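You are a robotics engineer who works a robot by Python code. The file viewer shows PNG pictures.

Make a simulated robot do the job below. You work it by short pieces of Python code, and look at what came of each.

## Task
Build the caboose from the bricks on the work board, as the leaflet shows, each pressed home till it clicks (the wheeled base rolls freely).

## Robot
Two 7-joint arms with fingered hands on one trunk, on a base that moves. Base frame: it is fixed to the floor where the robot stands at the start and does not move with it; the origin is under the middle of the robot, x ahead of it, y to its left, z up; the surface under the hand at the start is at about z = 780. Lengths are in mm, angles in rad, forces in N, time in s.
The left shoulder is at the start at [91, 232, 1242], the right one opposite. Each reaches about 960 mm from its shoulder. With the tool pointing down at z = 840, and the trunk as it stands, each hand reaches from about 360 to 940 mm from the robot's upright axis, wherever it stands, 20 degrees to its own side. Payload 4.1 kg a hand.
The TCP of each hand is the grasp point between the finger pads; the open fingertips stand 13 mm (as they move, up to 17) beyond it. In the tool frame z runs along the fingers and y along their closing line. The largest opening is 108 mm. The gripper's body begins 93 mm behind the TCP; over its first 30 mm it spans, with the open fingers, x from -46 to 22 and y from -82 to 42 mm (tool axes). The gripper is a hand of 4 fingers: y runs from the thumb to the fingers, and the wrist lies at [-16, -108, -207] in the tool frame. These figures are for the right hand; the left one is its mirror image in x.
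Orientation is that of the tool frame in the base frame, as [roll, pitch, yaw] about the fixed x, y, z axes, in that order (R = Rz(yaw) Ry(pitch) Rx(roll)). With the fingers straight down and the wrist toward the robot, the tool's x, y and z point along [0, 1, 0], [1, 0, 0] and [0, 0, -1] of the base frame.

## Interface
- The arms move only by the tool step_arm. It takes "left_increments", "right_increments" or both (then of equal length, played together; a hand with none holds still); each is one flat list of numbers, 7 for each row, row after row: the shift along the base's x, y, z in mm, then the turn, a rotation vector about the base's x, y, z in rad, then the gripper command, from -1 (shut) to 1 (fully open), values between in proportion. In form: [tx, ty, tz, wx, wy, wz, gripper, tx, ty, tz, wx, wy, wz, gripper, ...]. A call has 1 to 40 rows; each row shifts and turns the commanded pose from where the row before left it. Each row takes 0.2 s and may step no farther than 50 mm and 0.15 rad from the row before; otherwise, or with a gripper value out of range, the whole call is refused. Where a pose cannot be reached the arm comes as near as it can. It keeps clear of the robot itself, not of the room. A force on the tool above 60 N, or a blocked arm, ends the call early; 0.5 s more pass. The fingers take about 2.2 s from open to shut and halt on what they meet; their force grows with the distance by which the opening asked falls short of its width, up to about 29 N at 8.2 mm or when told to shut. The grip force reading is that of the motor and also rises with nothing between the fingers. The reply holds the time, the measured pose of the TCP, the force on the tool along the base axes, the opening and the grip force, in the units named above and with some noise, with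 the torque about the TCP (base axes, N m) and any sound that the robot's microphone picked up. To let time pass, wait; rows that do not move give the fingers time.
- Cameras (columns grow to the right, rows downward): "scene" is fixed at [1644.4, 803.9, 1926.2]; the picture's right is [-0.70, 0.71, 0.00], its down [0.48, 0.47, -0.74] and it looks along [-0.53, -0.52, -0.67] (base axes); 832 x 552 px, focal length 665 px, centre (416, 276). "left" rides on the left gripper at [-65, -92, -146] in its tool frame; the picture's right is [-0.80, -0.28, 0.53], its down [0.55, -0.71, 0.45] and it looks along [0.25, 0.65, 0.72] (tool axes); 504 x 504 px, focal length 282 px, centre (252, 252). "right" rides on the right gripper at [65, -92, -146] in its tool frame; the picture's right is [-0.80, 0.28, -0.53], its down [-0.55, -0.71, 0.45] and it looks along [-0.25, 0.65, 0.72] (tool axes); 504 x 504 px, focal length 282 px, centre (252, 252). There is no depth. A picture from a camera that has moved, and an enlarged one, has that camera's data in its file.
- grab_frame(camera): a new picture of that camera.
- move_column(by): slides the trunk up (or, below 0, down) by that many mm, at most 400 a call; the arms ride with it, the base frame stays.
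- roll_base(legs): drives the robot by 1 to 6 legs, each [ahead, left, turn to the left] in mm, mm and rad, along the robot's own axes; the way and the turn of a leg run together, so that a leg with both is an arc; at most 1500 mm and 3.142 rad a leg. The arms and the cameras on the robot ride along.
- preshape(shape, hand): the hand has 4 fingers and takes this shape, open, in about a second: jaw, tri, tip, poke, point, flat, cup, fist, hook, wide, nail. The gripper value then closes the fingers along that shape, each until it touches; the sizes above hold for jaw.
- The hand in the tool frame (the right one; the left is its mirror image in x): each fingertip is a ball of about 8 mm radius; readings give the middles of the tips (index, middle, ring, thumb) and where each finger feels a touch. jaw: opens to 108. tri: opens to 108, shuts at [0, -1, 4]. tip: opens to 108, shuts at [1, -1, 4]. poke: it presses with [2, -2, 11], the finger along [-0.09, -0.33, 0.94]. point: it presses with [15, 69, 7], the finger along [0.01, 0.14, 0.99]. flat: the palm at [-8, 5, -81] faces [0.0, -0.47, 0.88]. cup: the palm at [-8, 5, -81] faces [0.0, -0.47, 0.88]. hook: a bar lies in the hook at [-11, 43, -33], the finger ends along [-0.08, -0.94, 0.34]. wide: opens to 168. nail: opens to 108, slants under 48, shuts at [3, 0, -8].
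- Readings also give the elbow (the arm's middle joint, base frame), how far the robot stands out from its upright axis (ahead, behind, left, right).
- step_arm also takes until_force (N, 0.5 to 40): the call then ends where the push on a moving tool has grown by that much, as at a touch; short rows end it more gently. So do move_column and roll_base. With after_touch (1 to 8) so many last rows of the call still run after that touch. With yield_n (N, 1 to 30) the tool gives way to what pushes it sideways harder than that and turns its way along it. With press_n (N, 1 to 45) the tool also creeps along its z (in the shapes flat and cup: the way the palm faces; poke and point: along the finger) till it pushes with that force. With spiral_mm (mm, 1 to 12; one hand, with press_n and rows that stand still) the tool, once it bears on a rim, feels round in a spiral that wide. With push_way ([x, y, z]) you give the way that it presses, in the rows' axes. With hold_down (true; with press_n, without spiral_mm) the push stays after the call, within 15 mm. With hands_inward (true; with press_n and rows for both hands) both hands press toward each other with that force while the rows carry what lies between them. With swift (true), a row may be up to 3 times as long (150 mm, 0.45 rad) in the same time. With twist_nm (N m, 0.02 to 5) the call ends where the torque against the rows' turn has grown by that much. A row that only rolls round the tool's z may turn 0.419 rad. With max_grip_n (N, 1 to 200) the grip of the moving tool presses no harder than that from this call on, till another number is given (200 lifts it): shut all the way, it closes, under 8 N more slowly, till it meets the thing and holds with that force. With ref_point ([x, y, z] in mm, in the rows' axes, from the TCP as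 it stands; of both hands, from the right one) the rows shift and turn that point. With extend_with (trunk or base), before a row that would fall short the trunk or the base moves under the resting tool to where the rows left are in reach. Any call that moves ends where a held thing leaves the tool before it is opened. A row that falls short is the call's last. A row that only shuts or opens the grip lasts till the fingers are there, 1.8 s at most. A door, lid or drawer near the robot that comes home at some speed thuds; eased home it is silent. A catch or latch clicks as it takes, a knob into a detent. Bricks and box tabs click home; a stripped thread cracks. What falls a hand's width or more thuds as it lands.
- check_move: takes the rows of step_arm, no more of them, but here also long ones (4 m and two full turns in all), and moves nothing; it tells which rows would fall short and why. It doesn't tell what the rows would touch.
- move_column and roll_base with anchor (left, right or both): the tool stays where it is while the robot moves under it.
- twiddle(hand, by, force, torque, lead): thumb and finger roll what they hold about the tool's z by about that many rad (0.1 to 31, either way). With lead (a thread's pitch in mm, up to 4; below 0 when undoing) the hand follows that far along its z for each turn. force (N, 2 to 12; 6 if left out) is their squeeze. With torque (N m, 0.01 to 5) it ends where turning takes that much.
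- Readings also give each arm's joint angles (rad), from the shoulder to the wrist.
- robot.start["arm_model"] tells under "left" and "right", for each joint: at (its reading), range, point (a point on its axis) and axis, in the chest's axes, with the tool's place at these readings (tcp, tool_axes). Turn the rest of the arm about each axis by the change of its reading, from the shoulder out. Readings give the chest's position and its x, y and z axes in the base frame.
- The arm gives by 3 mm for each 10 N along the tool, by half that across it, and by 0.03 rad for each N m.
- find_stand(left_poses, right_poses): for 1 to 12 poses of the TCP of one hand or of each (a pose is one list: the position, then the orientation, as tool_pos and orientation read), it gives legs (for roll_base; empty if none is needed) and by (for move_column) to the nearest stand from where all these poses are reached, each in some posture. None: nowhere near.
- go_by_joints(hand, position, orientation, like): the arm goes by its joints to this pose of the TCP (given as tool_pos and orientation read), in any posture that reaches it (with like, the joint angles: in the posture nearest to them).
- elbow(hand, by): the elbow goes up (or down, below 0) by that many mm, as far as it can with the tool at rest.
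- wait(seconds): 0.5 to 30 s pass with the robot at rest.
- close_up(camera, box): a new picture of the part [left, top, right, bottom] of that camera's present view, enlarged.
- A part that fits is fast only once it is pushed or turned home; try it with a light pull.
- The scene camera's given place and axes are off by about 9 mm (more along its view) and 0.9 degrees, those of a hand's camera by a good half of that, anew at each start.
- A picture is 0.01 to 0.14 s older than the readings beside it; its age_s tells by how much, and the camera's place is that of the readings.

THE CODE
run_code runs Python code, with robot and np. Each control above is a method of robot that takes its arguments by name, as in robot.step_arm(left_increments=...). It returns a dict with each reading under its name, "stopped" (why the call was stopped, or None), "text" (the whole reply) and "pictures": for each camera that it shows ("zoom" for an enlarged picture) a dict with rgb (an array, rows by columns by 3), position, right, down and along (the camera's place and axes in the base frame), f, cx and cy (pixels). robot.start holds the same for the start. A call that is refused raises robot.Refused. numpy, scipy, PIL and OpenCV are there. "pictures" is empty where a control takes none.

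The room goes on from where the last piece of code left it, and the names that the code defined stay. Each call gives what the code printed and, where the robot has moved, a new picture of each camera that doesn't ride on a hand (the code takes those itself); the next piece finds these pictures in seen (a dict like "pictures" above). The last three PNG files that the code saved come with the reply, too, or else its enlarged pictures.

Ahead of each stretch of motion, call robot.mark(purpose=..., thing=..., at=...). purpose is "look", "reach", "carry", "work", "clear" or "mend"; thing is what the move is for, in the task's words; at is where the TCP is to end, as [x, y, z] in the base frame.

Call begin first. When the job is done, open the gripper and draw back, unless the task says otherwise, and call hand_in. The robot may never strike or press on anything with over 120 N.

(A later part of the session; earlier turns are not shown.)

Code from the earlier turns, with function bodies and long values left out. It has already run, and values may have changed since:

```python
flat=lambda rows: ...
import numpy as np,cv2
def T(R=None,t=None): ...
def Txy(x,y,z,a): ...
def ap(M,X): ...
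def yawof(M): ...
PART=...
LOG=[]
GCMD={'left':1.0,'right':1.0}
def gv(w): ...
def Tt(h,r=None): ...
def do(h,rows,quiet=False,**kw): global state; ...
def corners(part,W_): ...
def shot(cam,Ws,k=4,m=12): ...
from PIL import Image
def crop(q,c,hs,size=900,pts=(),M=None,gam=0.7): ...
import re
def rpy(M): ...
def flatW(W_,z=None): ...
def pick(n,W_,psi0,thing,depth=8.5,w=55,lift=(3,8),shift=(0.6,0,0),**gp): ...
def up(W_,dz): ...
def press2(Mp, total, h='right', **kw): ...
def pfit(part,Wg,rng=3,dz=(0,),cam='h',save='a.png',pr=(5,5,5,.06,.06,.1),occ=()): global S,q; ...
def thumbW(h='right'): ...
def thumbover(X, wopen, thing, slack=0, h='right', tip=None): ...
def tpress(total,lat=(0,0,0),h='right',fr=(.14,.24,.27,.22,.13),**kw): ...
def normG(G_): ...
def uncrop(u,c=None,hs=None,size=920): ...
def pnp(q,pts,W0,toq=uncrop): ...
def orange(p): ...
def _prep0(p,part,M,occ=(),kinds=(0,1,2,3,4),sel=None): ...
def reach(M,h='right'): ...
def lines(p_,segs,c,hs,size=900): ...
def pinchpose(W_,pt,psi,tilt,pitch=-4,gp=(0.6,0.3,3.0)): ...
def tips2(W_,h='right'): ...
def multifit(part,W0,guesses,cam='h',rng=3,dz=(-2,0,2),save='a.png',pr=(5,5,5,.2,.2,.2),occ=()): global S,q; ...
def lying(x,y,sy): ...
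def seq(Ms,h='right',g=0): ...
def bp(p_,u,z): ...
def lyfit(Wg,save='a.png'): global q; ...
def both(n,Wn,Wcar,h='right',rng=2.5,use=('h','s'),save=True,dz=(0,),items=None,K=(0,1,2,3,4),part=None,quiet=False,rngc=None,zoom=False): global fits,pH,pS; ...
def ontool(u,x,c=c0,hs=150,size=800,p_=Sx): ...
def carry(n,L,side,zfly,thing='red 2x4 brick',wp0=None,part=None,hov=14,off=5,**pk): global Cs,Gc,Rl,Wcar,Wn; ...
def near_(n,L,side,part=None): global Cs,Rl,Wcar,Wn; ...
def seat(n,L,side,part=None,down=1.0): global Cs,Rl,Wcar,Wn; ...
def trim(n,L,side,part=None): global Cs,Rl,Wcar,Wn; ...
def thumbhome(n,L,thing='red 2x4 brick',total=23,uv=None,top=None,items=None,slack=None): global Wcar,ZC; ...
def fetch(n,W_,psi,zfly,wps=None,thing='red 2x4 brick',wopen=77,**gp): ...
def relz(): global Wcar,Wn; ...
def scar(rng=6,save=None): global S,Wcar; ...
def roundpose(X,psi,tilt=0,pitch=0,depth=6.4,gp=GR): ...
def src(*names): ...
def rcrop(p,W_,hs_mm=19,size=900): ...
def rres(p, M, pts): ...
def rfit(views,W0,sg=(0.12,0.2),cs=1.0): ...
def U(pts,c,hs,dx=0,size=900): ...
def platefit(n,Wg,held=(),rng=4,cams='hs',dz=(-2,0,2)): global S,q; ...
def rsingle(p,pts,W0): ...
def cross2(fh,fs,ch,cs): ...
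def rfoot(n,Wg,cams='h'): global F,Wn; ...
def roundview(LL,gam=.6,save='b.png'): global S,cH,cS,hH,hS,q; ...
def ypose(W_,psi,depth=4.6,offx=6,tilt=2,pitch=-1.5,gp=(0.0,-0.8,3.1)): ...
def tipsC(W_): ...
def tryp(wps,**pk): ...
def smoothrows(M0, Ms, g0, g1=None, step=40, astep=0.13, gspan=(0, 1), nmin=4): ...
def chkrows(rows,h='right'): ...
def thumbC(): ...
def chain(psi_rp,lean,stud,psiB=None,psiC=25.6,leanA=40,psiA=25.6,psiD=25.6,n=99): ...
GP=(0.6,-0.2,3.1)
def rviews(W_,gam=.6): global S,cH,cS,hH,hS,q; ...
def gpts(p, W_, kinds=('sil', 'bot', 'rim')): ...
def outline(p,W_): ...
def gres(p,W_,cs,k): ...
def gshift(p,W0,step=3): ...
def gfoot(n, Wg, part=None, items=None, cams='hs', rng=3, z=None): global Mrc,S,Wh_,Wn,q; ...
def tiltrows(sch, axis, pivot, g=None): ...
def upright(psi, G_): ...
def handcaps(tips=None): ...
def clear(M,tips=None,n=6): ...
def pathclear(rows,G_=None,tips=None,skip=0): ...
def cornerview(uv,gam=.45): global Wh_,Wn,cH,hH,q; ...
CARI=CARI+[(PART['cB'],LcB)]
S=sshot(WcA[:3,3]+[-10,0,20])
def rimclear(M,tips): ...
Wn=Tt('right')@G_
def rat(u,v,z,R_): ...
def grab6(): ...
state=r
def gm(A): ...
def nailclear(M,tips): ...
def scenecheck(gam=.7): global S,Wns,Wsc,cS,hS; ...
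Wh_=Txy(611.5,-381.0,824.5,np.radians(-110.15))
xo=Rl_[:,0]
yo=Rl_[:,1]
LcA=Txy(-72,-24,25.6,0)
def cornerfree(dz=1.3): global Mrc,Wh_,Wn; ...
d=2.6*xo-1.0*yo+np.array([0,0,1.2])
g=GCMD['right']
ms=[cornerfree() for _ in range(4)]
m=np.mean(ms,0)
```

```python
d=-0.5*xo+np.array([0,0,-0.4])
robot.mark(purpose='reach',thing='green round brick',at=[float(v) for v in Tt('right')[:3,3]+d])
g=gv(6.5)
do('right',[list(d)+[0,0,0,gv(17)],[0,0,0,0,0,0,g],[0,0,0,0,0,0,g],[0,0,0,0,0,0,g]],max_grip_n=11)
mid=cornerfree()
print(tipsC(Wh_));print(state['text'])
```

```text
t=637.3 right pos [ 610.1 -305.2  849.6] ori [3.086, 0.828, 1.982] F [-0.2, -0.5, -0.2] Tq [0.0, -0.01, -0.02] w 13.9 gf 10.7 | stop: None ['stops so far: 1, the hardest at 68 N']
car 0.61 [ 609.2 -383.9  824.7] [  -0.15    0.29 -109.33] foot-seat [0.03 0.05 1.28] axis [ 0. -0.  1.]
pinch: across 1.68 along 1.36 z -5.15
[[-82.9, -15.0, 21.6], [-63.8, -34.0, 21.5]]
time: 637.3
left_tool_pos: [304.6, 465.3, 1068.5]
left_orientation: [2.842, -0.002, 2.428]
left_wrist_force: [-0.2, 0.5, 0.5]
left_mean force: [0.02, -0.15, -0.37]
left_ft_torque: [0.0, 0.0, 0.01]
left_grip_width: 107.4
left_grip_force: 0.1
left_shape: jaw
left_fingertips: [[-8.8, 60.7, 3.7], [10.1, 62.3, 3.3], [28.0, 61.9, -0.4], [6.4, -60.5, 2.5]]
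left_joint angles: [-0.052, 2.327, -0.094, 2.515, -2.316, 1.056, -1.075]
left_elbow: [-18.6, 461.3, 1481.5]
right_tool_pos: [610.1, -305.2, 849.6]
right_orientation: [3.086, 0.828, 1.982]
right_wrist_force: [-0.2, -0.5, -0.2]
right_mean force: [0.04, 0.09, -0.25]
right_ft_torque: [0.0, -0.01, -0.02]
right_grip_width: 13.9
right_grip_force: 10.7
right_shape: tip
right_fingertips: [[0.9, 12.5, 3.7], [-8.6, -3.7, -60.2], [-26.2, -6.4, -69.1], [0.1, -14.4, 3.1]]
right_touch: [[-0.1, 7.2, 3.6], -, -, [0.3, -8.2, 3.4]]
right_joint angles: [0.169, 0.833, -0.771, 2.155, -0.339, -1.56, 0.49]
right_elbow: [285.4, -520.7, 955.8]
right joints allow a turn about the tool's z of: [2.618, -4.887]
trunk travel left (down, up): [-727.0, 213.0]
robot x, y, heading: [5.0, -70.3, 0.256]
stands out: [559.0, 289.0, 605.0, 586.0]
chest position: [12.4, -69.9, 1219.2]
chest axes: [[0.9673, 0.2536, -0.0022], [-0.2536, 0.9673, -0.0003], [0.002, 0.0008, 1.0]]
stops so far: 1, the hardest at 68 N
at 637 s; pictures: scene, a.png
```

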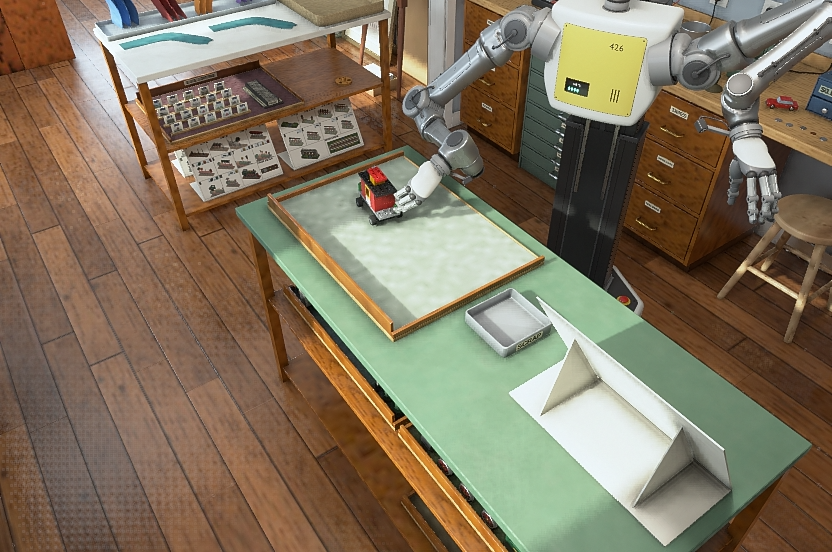

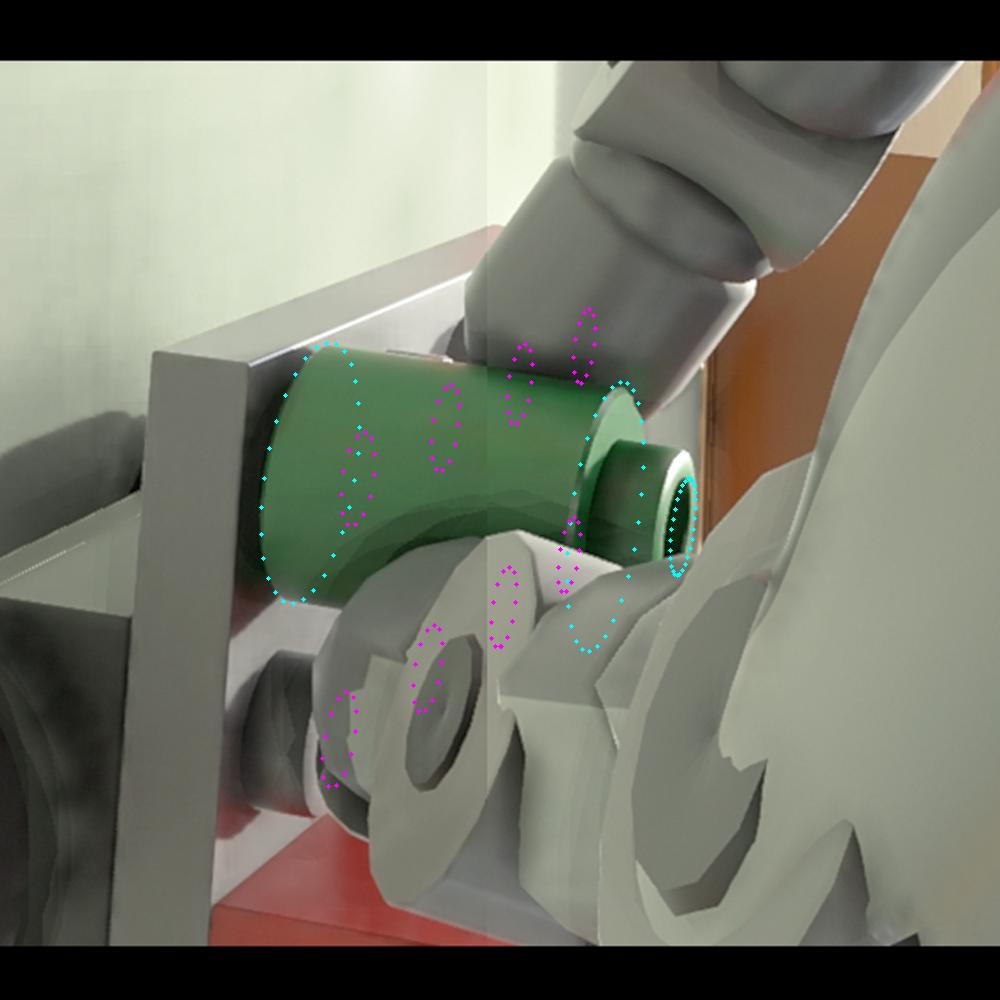

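```python
g=GCMD['right']
robot.mark(purpose='work',thing='green round brick',at=[float(v) for v in Tt('right')[:3,3]+[0,0,-3]])
r=do('right',[[0,0,-1.1,0,0,0,g],[0,0,-1.0,0,0,0,g],[0,0,-0.9,0,0,0,g],[0,0,0,0,0,0,g],[0,0,0,0,0,0,g]])
print(r.get('right_mean force'), r.get('right_touch'))
cornerview((-72,-24),gam=.7)
print(tipsC(Wh_))
```

```text
t=638.9 right pos [ 609.6 -304.7  847.3] ori [3.08, 0.832, 1.977] F [0.3, -0.1, 4.0] Tq [-0.01, -0.01, 0.0] w 15.1 gf 10.8 | stop: None ['stops so far: 1, the hardest at 68 N']
[0.16, -0.06, 3.84] [[0.4, 7.7, 4.4], None, None, [0.4, -8.0, 3.4]]
car 0.64 [ 610.2 -383.5  824.9] [  -0.16    0.07 -109.5 ] foot-seat [-0.57 -0.25 -0.36] axis [ 0. -0.  1.]
[[-83.6, -15.4, 20.0], [-65.0, -33.7, 20.8]]
at 639 s; pictures: scene, a.png
```

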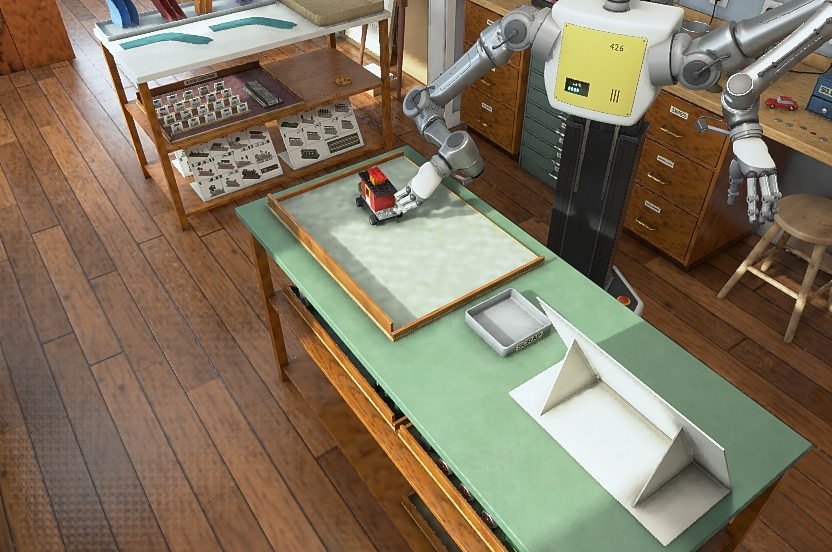

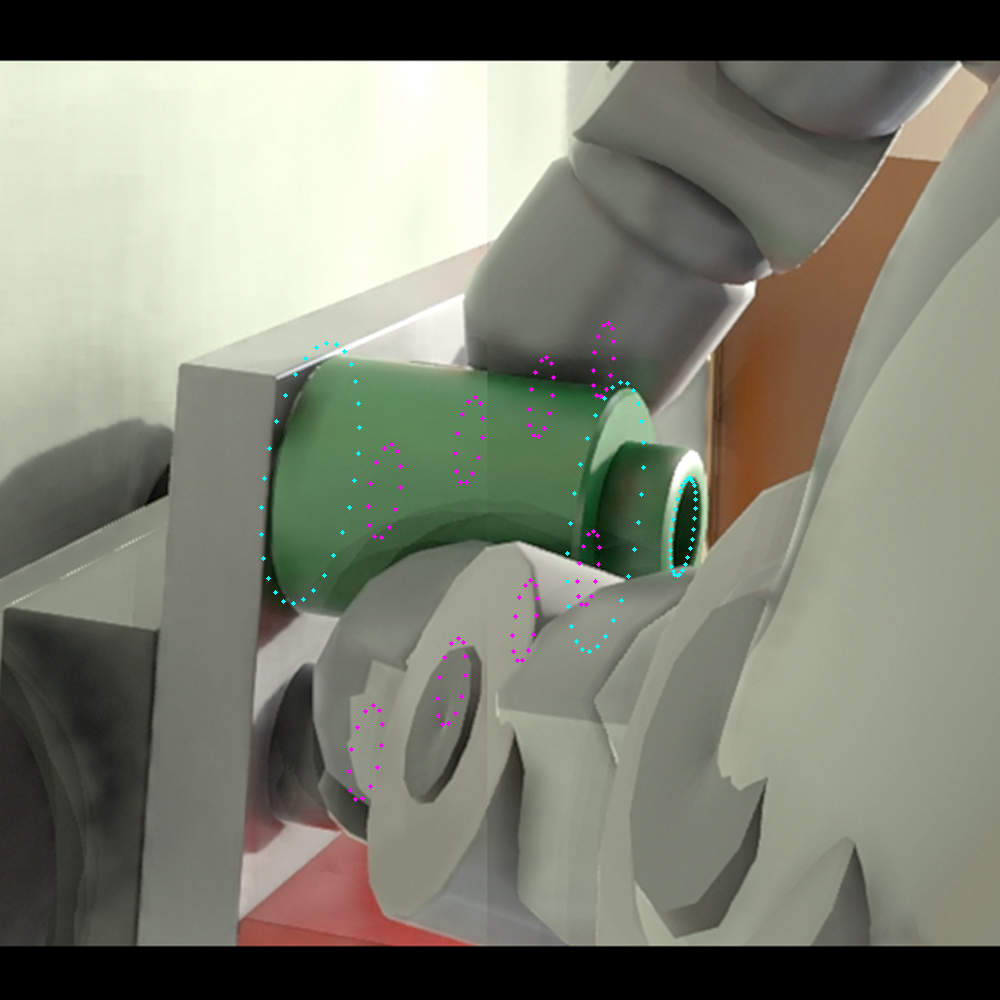

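```python
g=GCMD['right']
robot.mark(purpose='work',thing='green round brick',at=[float(v) for v in Tt('right')[:3,3]+[0,0,-0.9]])
r=do('right',[[0,0,-0.9,0,0,0,g],[0,0,0,0,0,0,g],[0,0,0,0,0,0,g]])
print(r.get('right_mean force'), r.get('right_touch'))
mid=cornerfree(dz=0.2)
print(tipsC(Wh_))
scenecheck()
```

```text
t=640.0 right pos [ 609.7 -304.6  847.2] ori [3.08, 0.832, 1.977] F [1.0, -0.4, 3.9] Tq [-0.02, -0.03, 0.03] w 15.1 gf 11.2 | stop: None ['stops so far: 1, the hardest at 68 N']
[0.01, 0.43, 4.5] [[-0.4, 7.7, 3.9], None, None, [0.6, -7.6, 2.1]]
car 0.65 [ 610.2 -383.3  825. ] [  -0.14    0.07 -109.49] foot-seat [0.05 0.03 0.17] axis [0. 0. 1.]
pinch: across 2.19 along 1.63 z -5.75
[[-83.5, -15.3, 19.9], [-65.0, -33.5, 20.7]]
scene car 0.55 [ 610.6 -384.   823.2] [  -0.11   -0.13 -109.66]
at 640 s; pictures: scene, a.png, b.png
```

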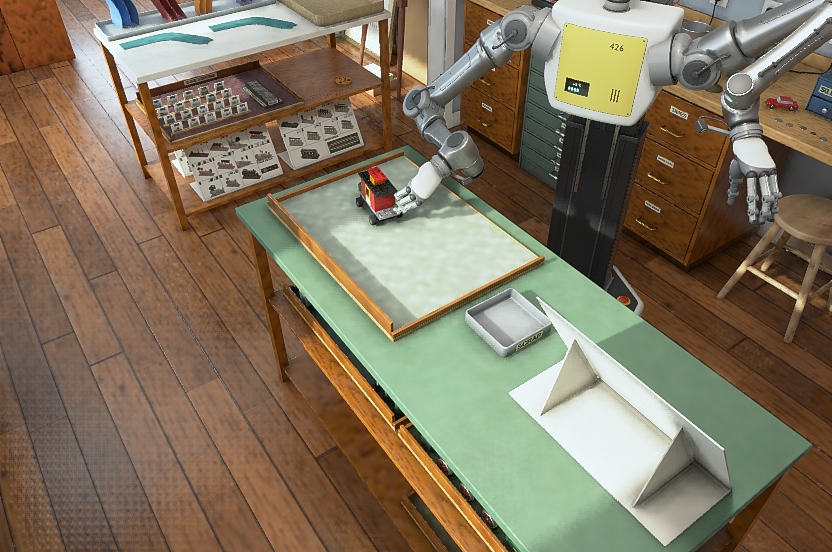

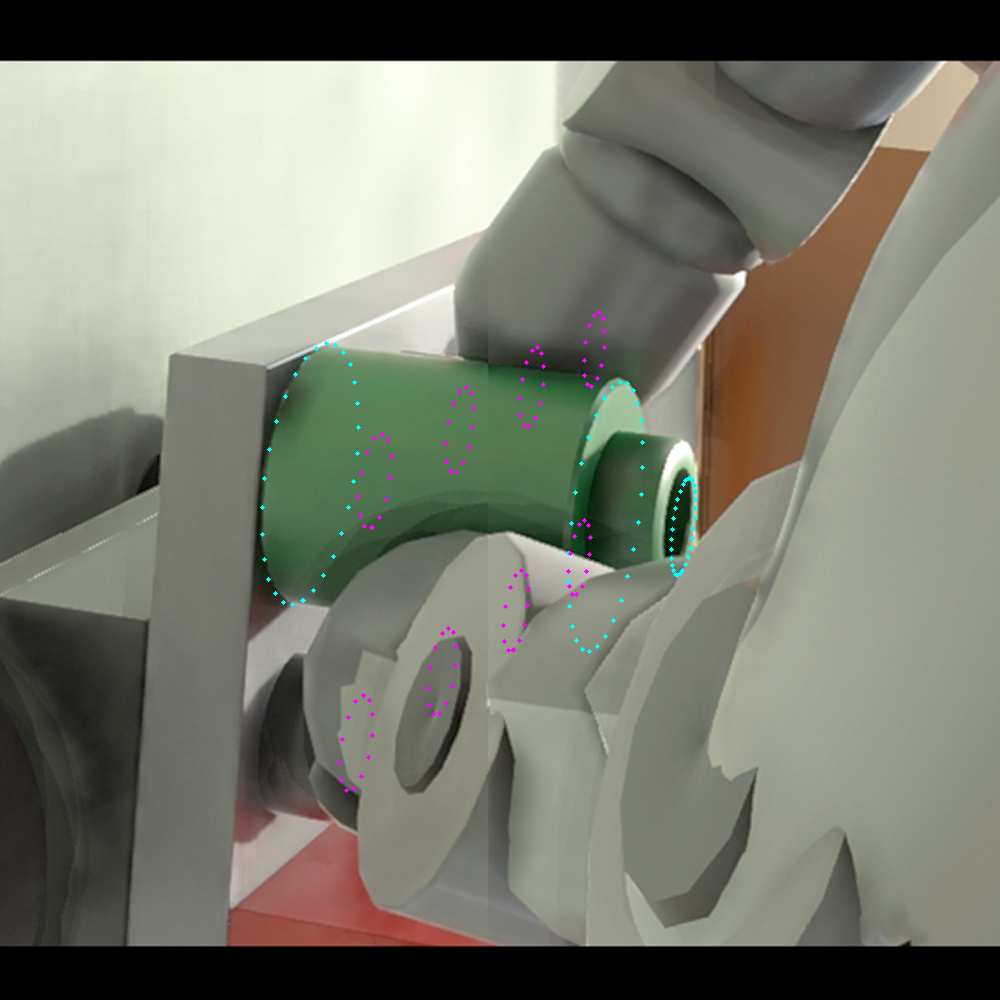

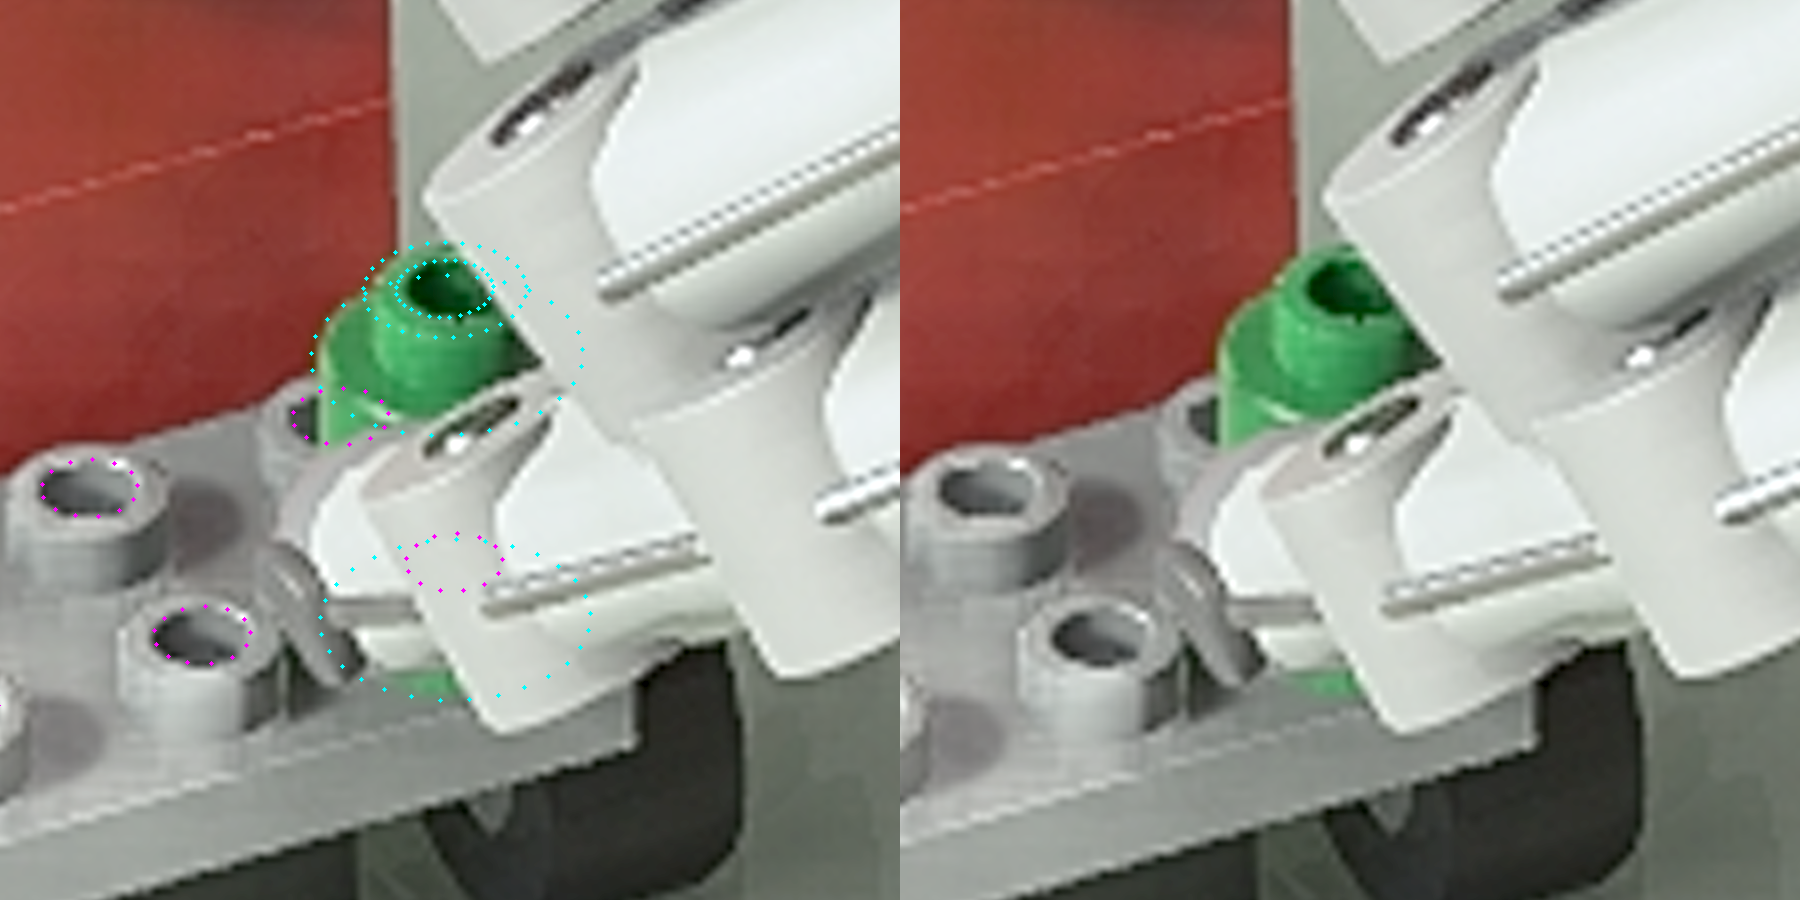

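```python
for l in LOG:
    if 'click' in l[3] :
        t=l[3]
        print([x for x in t.split('\n') if re.match(r'time|right_mean|right_wrist_force|sound|heard',x) or 'click' in x], l[2])
q=shot('right',[corners(PART['cB'],Wn)],k=6,m=6)
cH,hH=rcrop(q,Wn@T(np.eye(3),[0,0,-2]) if False else Wn,hs_mm=16)
pts=[([r_*np.cos(a),r_*np.sin(a),z],(0,255,255)) for a in np.linspace(0,6.28,30) for r_,z in((7.85,-.3),(7.85,-19.1),(2.8,4.4))]
o=Image.new('RGB',(1800,900));o.paste(crop(q,cH,hH,pts=pts,M=Wn,gam=.5),(0,0));o.paste(crop(q,cH,hH,gam=.5),(900,0));o.save('a.png')
```

```text
['time: 194.8', 'right_wrist_force: [-8.7, 2.0, 38.1]', 'right_mean force: [-8.28, 1.37, 36.98]', 'heard: click'] {}
['time: 277.1', 'right_wrist_force: [0.3, -1.5, 24.0]', 'heard: click'] {}
['time: 294.9', 'right_wrist_force: [-4.4, 0.6, 29.8]', 'heard: click'] {}
['time: 323.1', 'right_wrist_force: [1.3, -1.9, 18.8]', 'heard: click'] {}
['time: 341.3', 'right_wrist_force: [2.9, -1.5, 46.7]', 'heard: click'] {}
['time: 361.1', 'right_wrist_force: [1.6, -1.4, 25.4]', 'heard: click'] {}
['time: 376.4', 'right_wrist_force: [-0.4, -0.6, 9.1]', 'heard: click'] {}
['time: 402.6', 'right_wrist_force: [3.1, -0.3, 6.1]', 'heard: click'] {'ref_point': [-2.589576901485665, -0.5453557935317332, -2.666304283039218]}
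['time: 426.4', 'right_wrist_force: [0.1, -1.3, 8.8]', 'heard: click'] {}
['time: 448.3', 'right_wrist_force: [1.1, -0.8, 25.1]', 'heard: click'] {}
['time: 468.4', 'right_wrist_force: [3.5, -1.9, 37.0]', 'heard: click'] {}
['time: 487.0', 'right_wrist_force: [2.8, -1.3, 30.0]', 'heard: click'] {}
['time: 511.0', 'right_wrist_force: [4.6, -2.1, 35.0]', 'heard: click'] {}
['time: 524.6', 'right_wrist_force: [0.2, 0.8, 5.7]', 'heard: click'] {}
['time: 536.2', 'right_wrist_force: [0.7, 0.8, 5.3]', 'heard: click, click, pop'] {}
['time: 542.8', 'right_wrist_force: [2.2, -1.4, 12.3]', 'heard: click'] {}
['time: 556.4', 'right_wrist_force: [2.2, 0.2, 9.0]', 'heard: click'] {}
['time: 575.4', 'right_wrist_force: [5.4, -2.2, 39.7]', 'heard: click'] {}
['time: 579.0', 'right_wrist_force: [1.8, -1.6, 20.5]', 'heard: click'] {}
['time: 590.6', 'right_wrist_force: [0.3, -0.2, 4.0]', 'heard: click'] {}
['time: 599.7', 'right_wrist_force: [-0.6, 0.4, 21.3]', 'heard: click'] {}
['time: 613.1', 'right_wrist_force: [-1.4, -0.3, 3.2]', 'right_mean force: [-0.83, -0.01, 4.12]', 'heard: click'] {}
at 640 s; pictures: a.png
```

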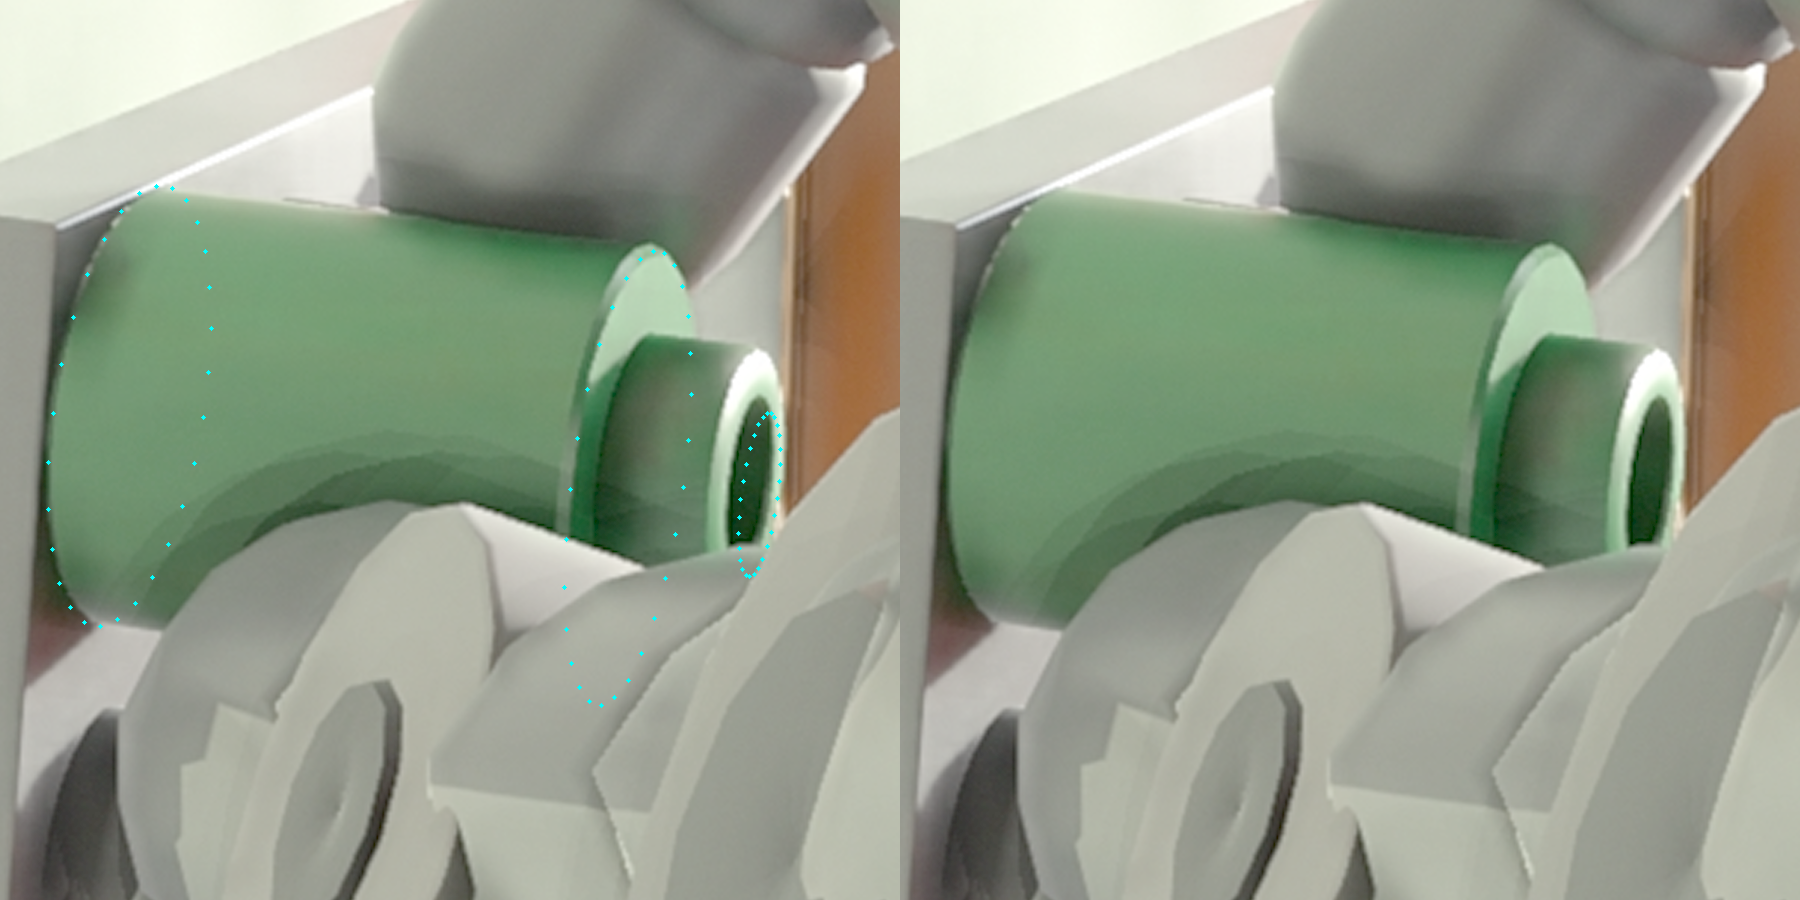

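```python
g=GCMD['right']
vv=Wh_[:3,1]*[1,1,0]
d=0.8*vv+np.array([0,0,-0.9])
robot.mark(purpose='work',thing='green round brick',at=[float(v) for v in Tt('right')[:3,3]+d])
r=do('right',[list(d)+[0,0,0,g],[0,0,0,0,0,0,g],[0,0,0,0,0,0,g]])
print(r.get('right_mean force'), r.get('right_touch'))
mid=cornerfree(dz=0.1)
print(tipsC(Wh_))
scenecheck()
```

```text
t=641.1 right pos [ 611.8 -303.9  846.9] ori [3.083, 0.832, 1.979] F [-2.1, 0.1, 4.4] Tq [-0.06, 0.0, -0.03] w 14.6 gf 10.6 | stop: None ['heard: click', 'stops so far: 1, the hardest at 68 N']
[-1.76, 0.62, 4.57] [[-0.4, 7.4, 4.0], None, None, [0.6, -8.0, 3.9]]
car 0.63 [ 609.6 -382.8  826.4] [  -0.26   -1.27 -110.08] foot-seat [-0.15 -0.41  0.28] axis [ 0. -0.  1.]
pinch: across 1.36 along 2.09 z -6.16
[[-83.6, -14.9, 19.9], [-64.3, -33.1, 19.8]]
scene car 0.56 [ 609.7 -384.3  823.9] [  -0.07   -1.4  -110.27]
at 641 s; pictures: scene, a.png, b.png
```

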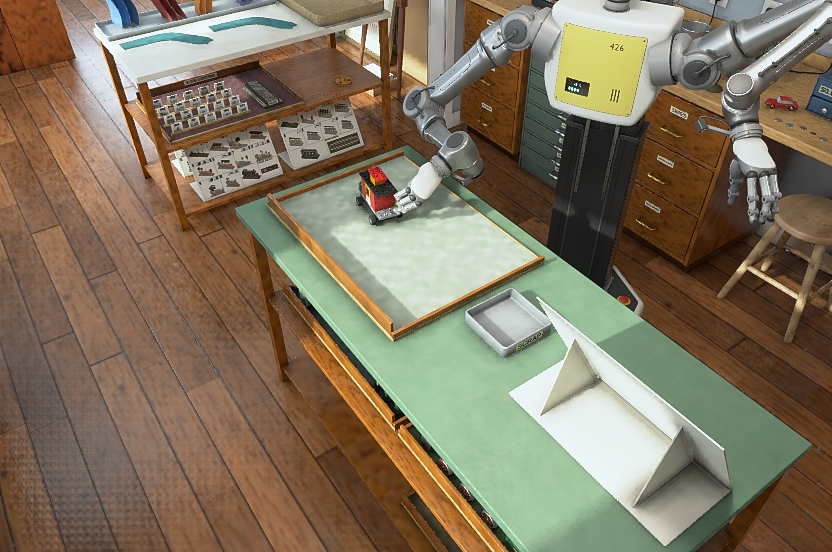

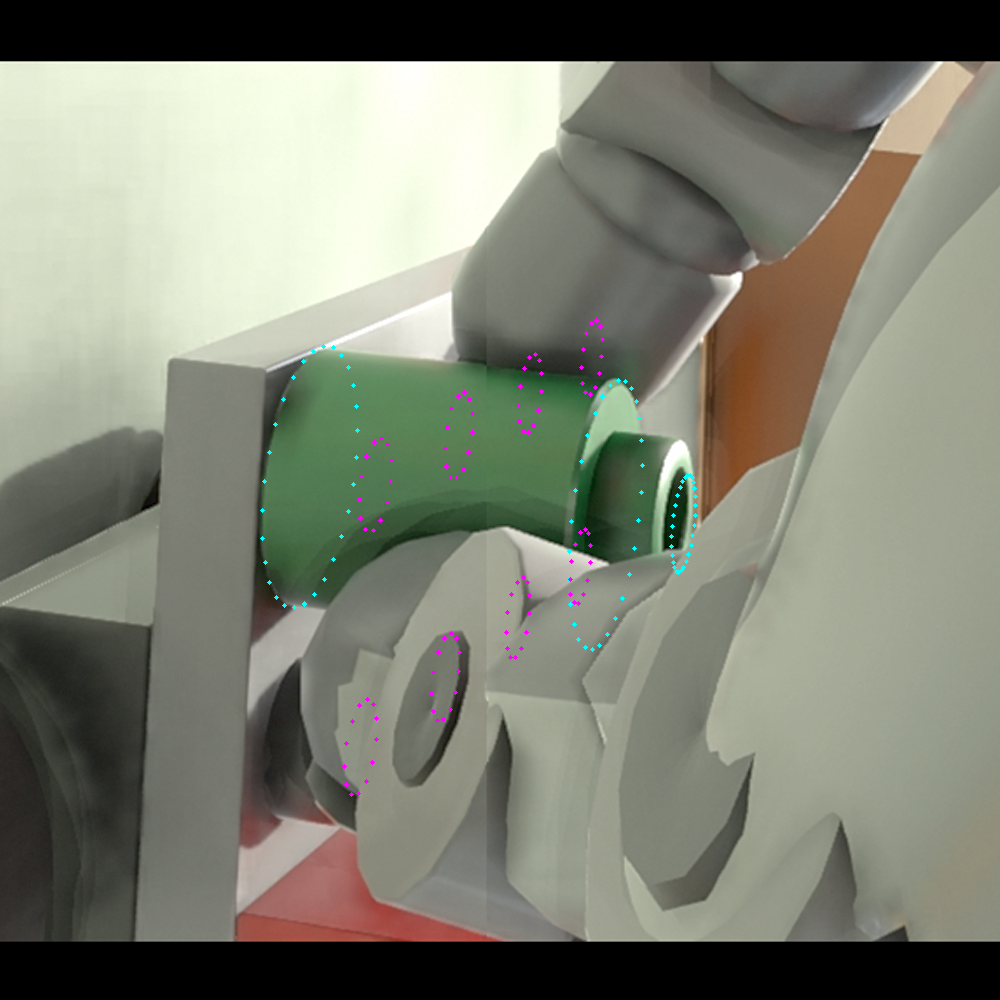

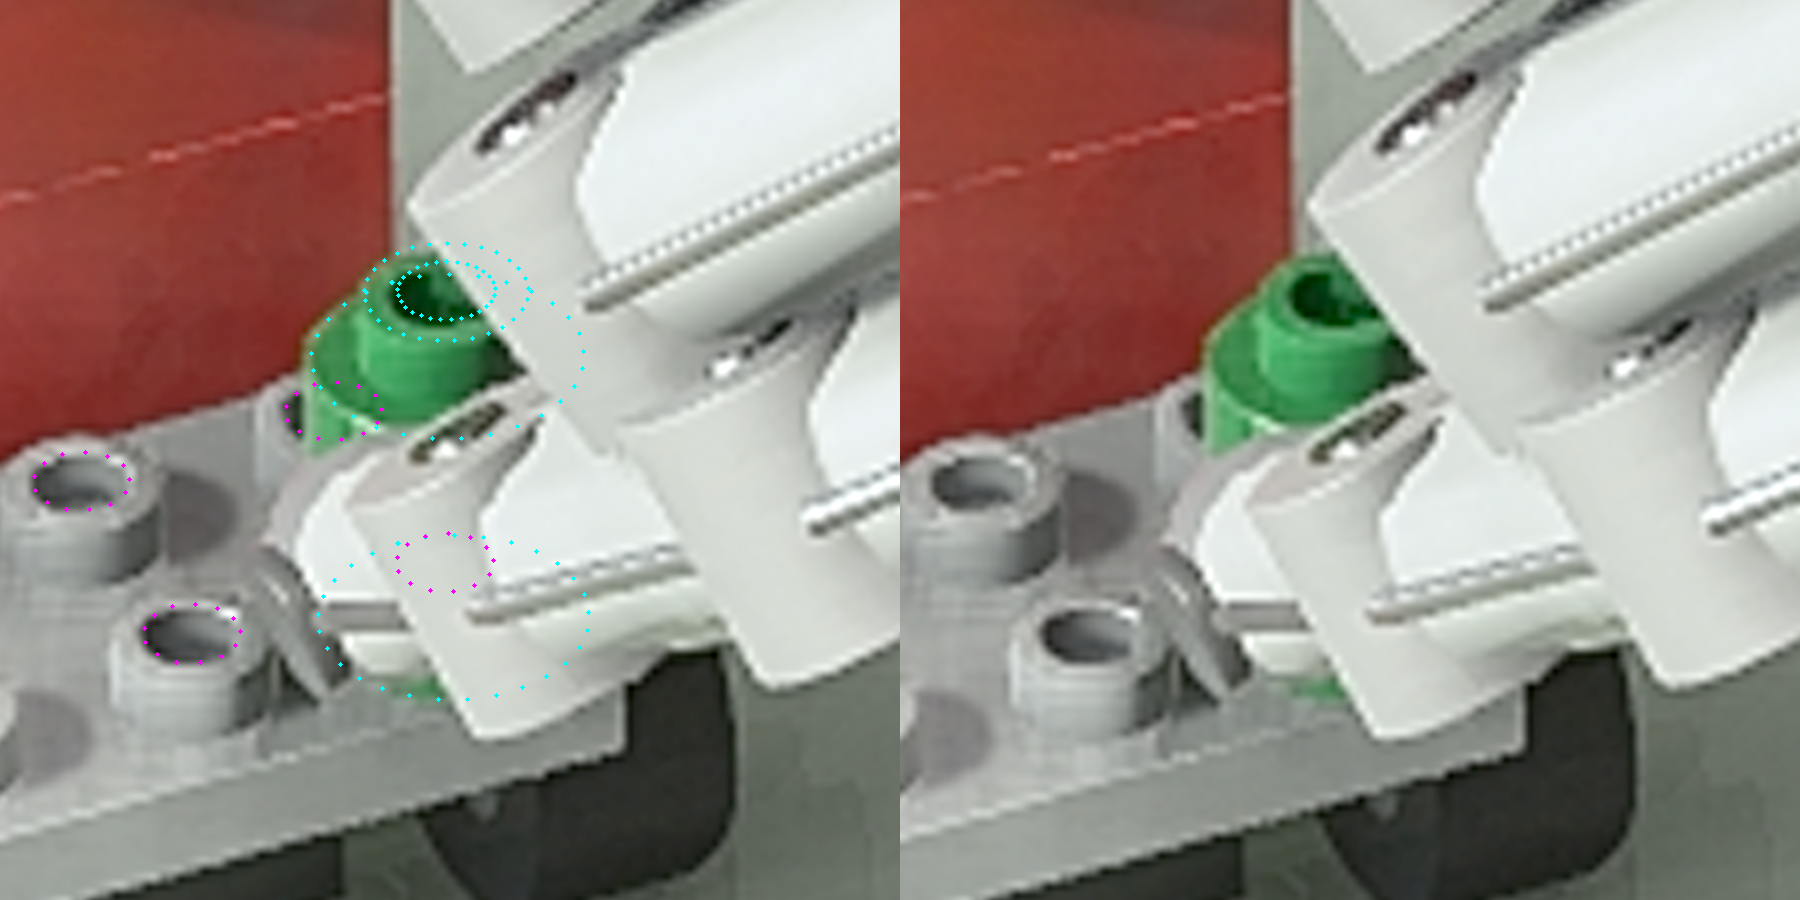

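```python
g=GCMD['right']
d1=-0.7*vv+np.array([0,0,1.8])
robot.mark(purpose='clear',thing='green round brick',at=[float(v) for v in Tt('right')[:3,3]+d1+2*xo+[0,0,2]])
r=do('right',[list(d1)+[0,0,0,g],[0,0,0,0,0,0,gv(17)],list(1.0*xo+[0,0,1])+[0,0,0,gv(21)],list(1.0*xo+[0,0,1])+[0,0,0,gv(24)],[0,0,0,0,0,0,gv(24)]])
mid=cornerfree(dz=0.0)
print(tipsC(Wh_))
scenecheck()
```

```text
t=642.6 right pos [ 609.5 -303.7  849. ] ori [3.083, 0.832, 1.979] F [0.4, -0.1, -0.3] Tq [-0.01, 0.04, 0.0] w 25.0 gf 0.1 | stop: None ['stops so far: 1, the hardest at 68 N']
car 0.62 [ 608.1 -384.5  824.3] [  -0.4     0.18 -110.22] foot-seat [ 0.01 -0.01 -0.02] axis [-0. -0.  1.]
pinch: across 4.29 along 1.71 z -4.94
[[-89.8, -11.2, 20.4], [-61.4, -39.6, 20.9]]
scene car 0.57 [ 609.4 -385.5  823.1] [  -0.12   -0.16 -110.37]
at 643 s; pictures: scene, a.png, b.png
```

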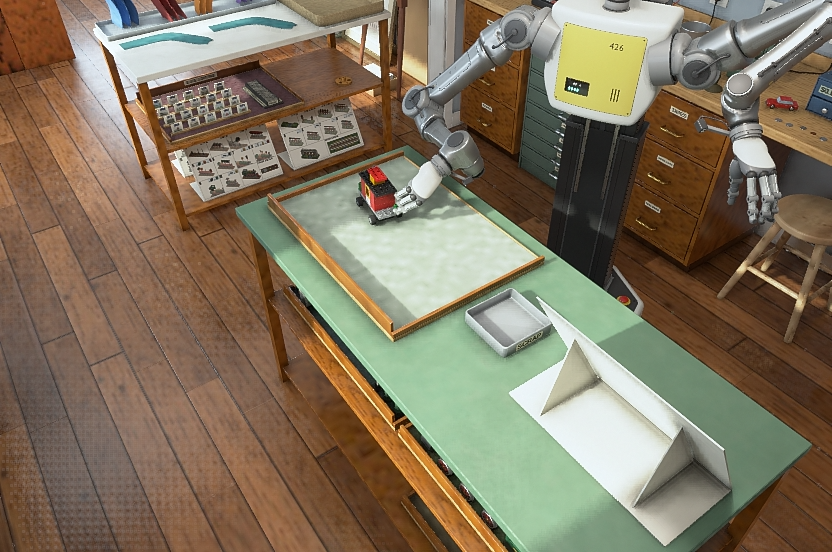

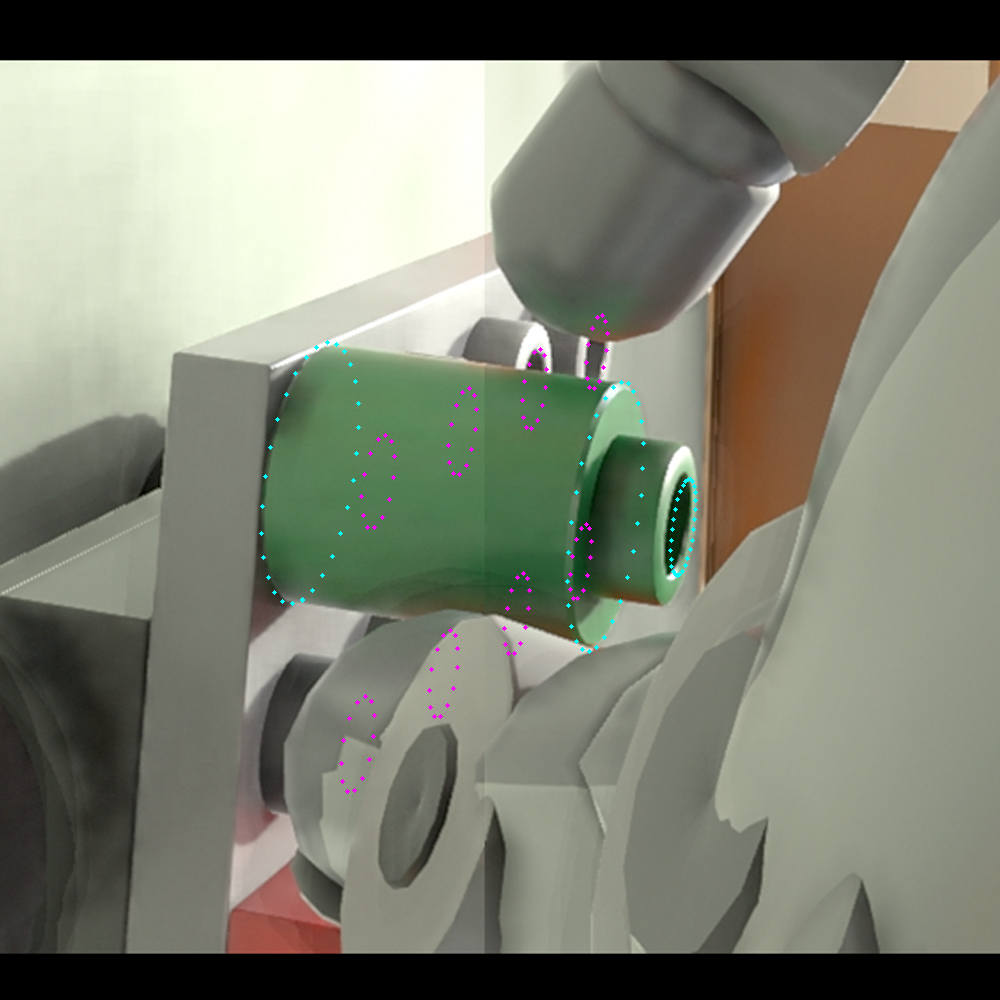

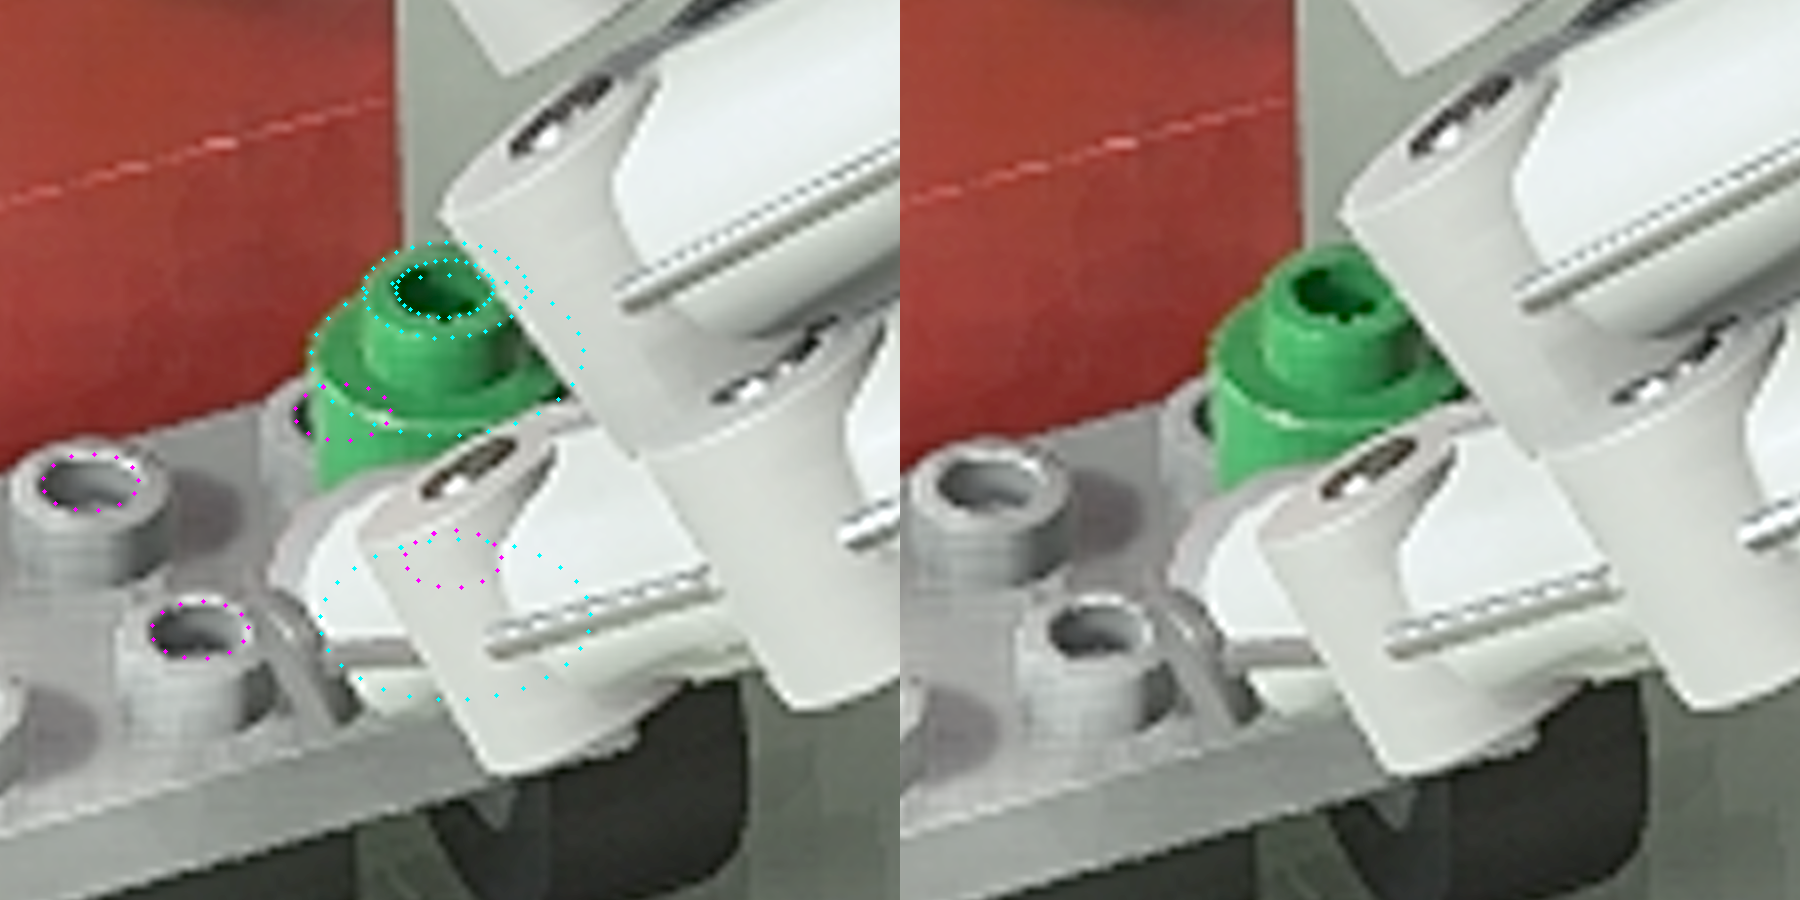

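```python
Wcar=Txy(Wsc[0,3]+0.8,Wsc[1,3]+1.0,823.7,yawof(Wsc))
if not any(np.allclose(L_,LcA) for p_,L_ in CARI): CARI.append((PART['cA'],LcA))
M0=Tt('right')
def sh(M,d):
    N=M.copy();N[:3,3]+=d;return N
Ms=[sh(M0,14*xo+[0,0,3]),sh(M0,36*xo+[0,0,16]),sh(M0,62*xo+[-25,0,70]),sh(M0,70*xo+[-70,0,130])]
rowsOut=smoothrows(M0,Ms,GCMD['right'],1.0,step=30,gspan=(0.3,1))
print(np.round(rowsOut,2))
print(robot.check_move(right_increments=flat(rowsOut))['text'])
print(Ms[-1][:3,3])
```

```text
[[ -4.58   9.39   1.97   0.     0.     0.    -0.56]
 [ -8.49  18.8    9.97   0.     0.     0.    -0.56]
 [-13.74  14.7   20.39   0.     0.     0.    -0.47]
 [-16.37   9.75  24.87   0.     0.     0.    -0.11]
 [-17.31   5.13  23.91   0.     0.     0.     0.25]
 [-18.45   3.52  23.32   0.     0.     0.     0.61]
 [-14.66   1.44  17.44   0.     0.     0.     0.87]
 [ -7.08   0.18   8.12   0.     0.     0.     1.  ]]
every row is in reach
right fingertips at the last pose, as now bent (base frame): [[528.0, -233.0, 975.0], [488.0, -207.0, 1025.0], [488.0, -216.0, 1042.0], [493.0, -251.0, 976.0]]
[ 508.81 -240.78  979.  ]
at 643 s; pictures: scene
```

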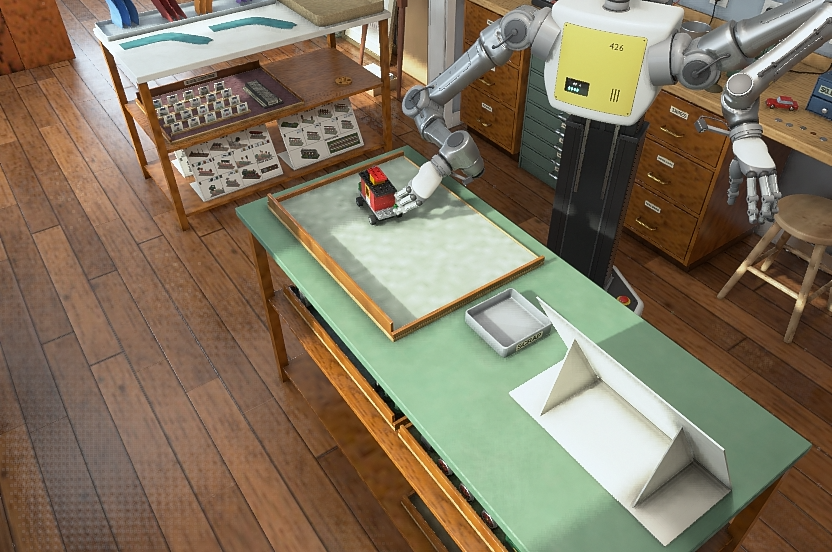

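```python
print(pathclear(rowsOut,tips=np.array(state['right_fingertips'])))
robot.mark(purpose='clear',thing='caboose',at=[float(v) for v in Ms[-1][:3,3]])
r=do('right',rowsOut,max_grip_n=200)
scar(save='a.png')
q=shot('right',[corners(p_,Wcar@L_) for p_,L_ in CARI],k=6,m=8)
Image.fromarray(q['rgb']).resize((1000,int(1000*q['rgb'].shape[0]/q['rgb'].shape[1])),Image.LANCZOS).save('b.png')
Image.fromarray(S['rgb']).resize((1000,int(1000*S['rgb'].shape[0]/S['rgb'].shape[1])),Image.LANCZOS).save('c.png')
```

```text
[(9.0, 'th1', 'wall'), (15.8, 'th1', 'wh-1-1'), (34.6, 'th1', 'wh-1-1'), (52.8, 'th1', 'roof'), (65.8, 'ixn', 'roof'), (82.2, 'ixn', 'roof'), (101.8, 'ixn', 'roof'), (116.5, 'ixn', 'roof')]
t=644.7 right pos [ 510.9 -238.8  977.3] ori [3.085, 0.832, 1.982] F [0.8, 0.5, 0.2] Tq [-0.02, -0.02, 0.01] w 67.8 gf 0.0 | stop: None ['stops so far: 1, the hardest at 68 N']
car 2962 0.57 [ 609.3 -385.6  823. ] [  -0.11   -0.17 -110.38]
at 645 s; pictures: scene, a.png, b.png, c.png
```

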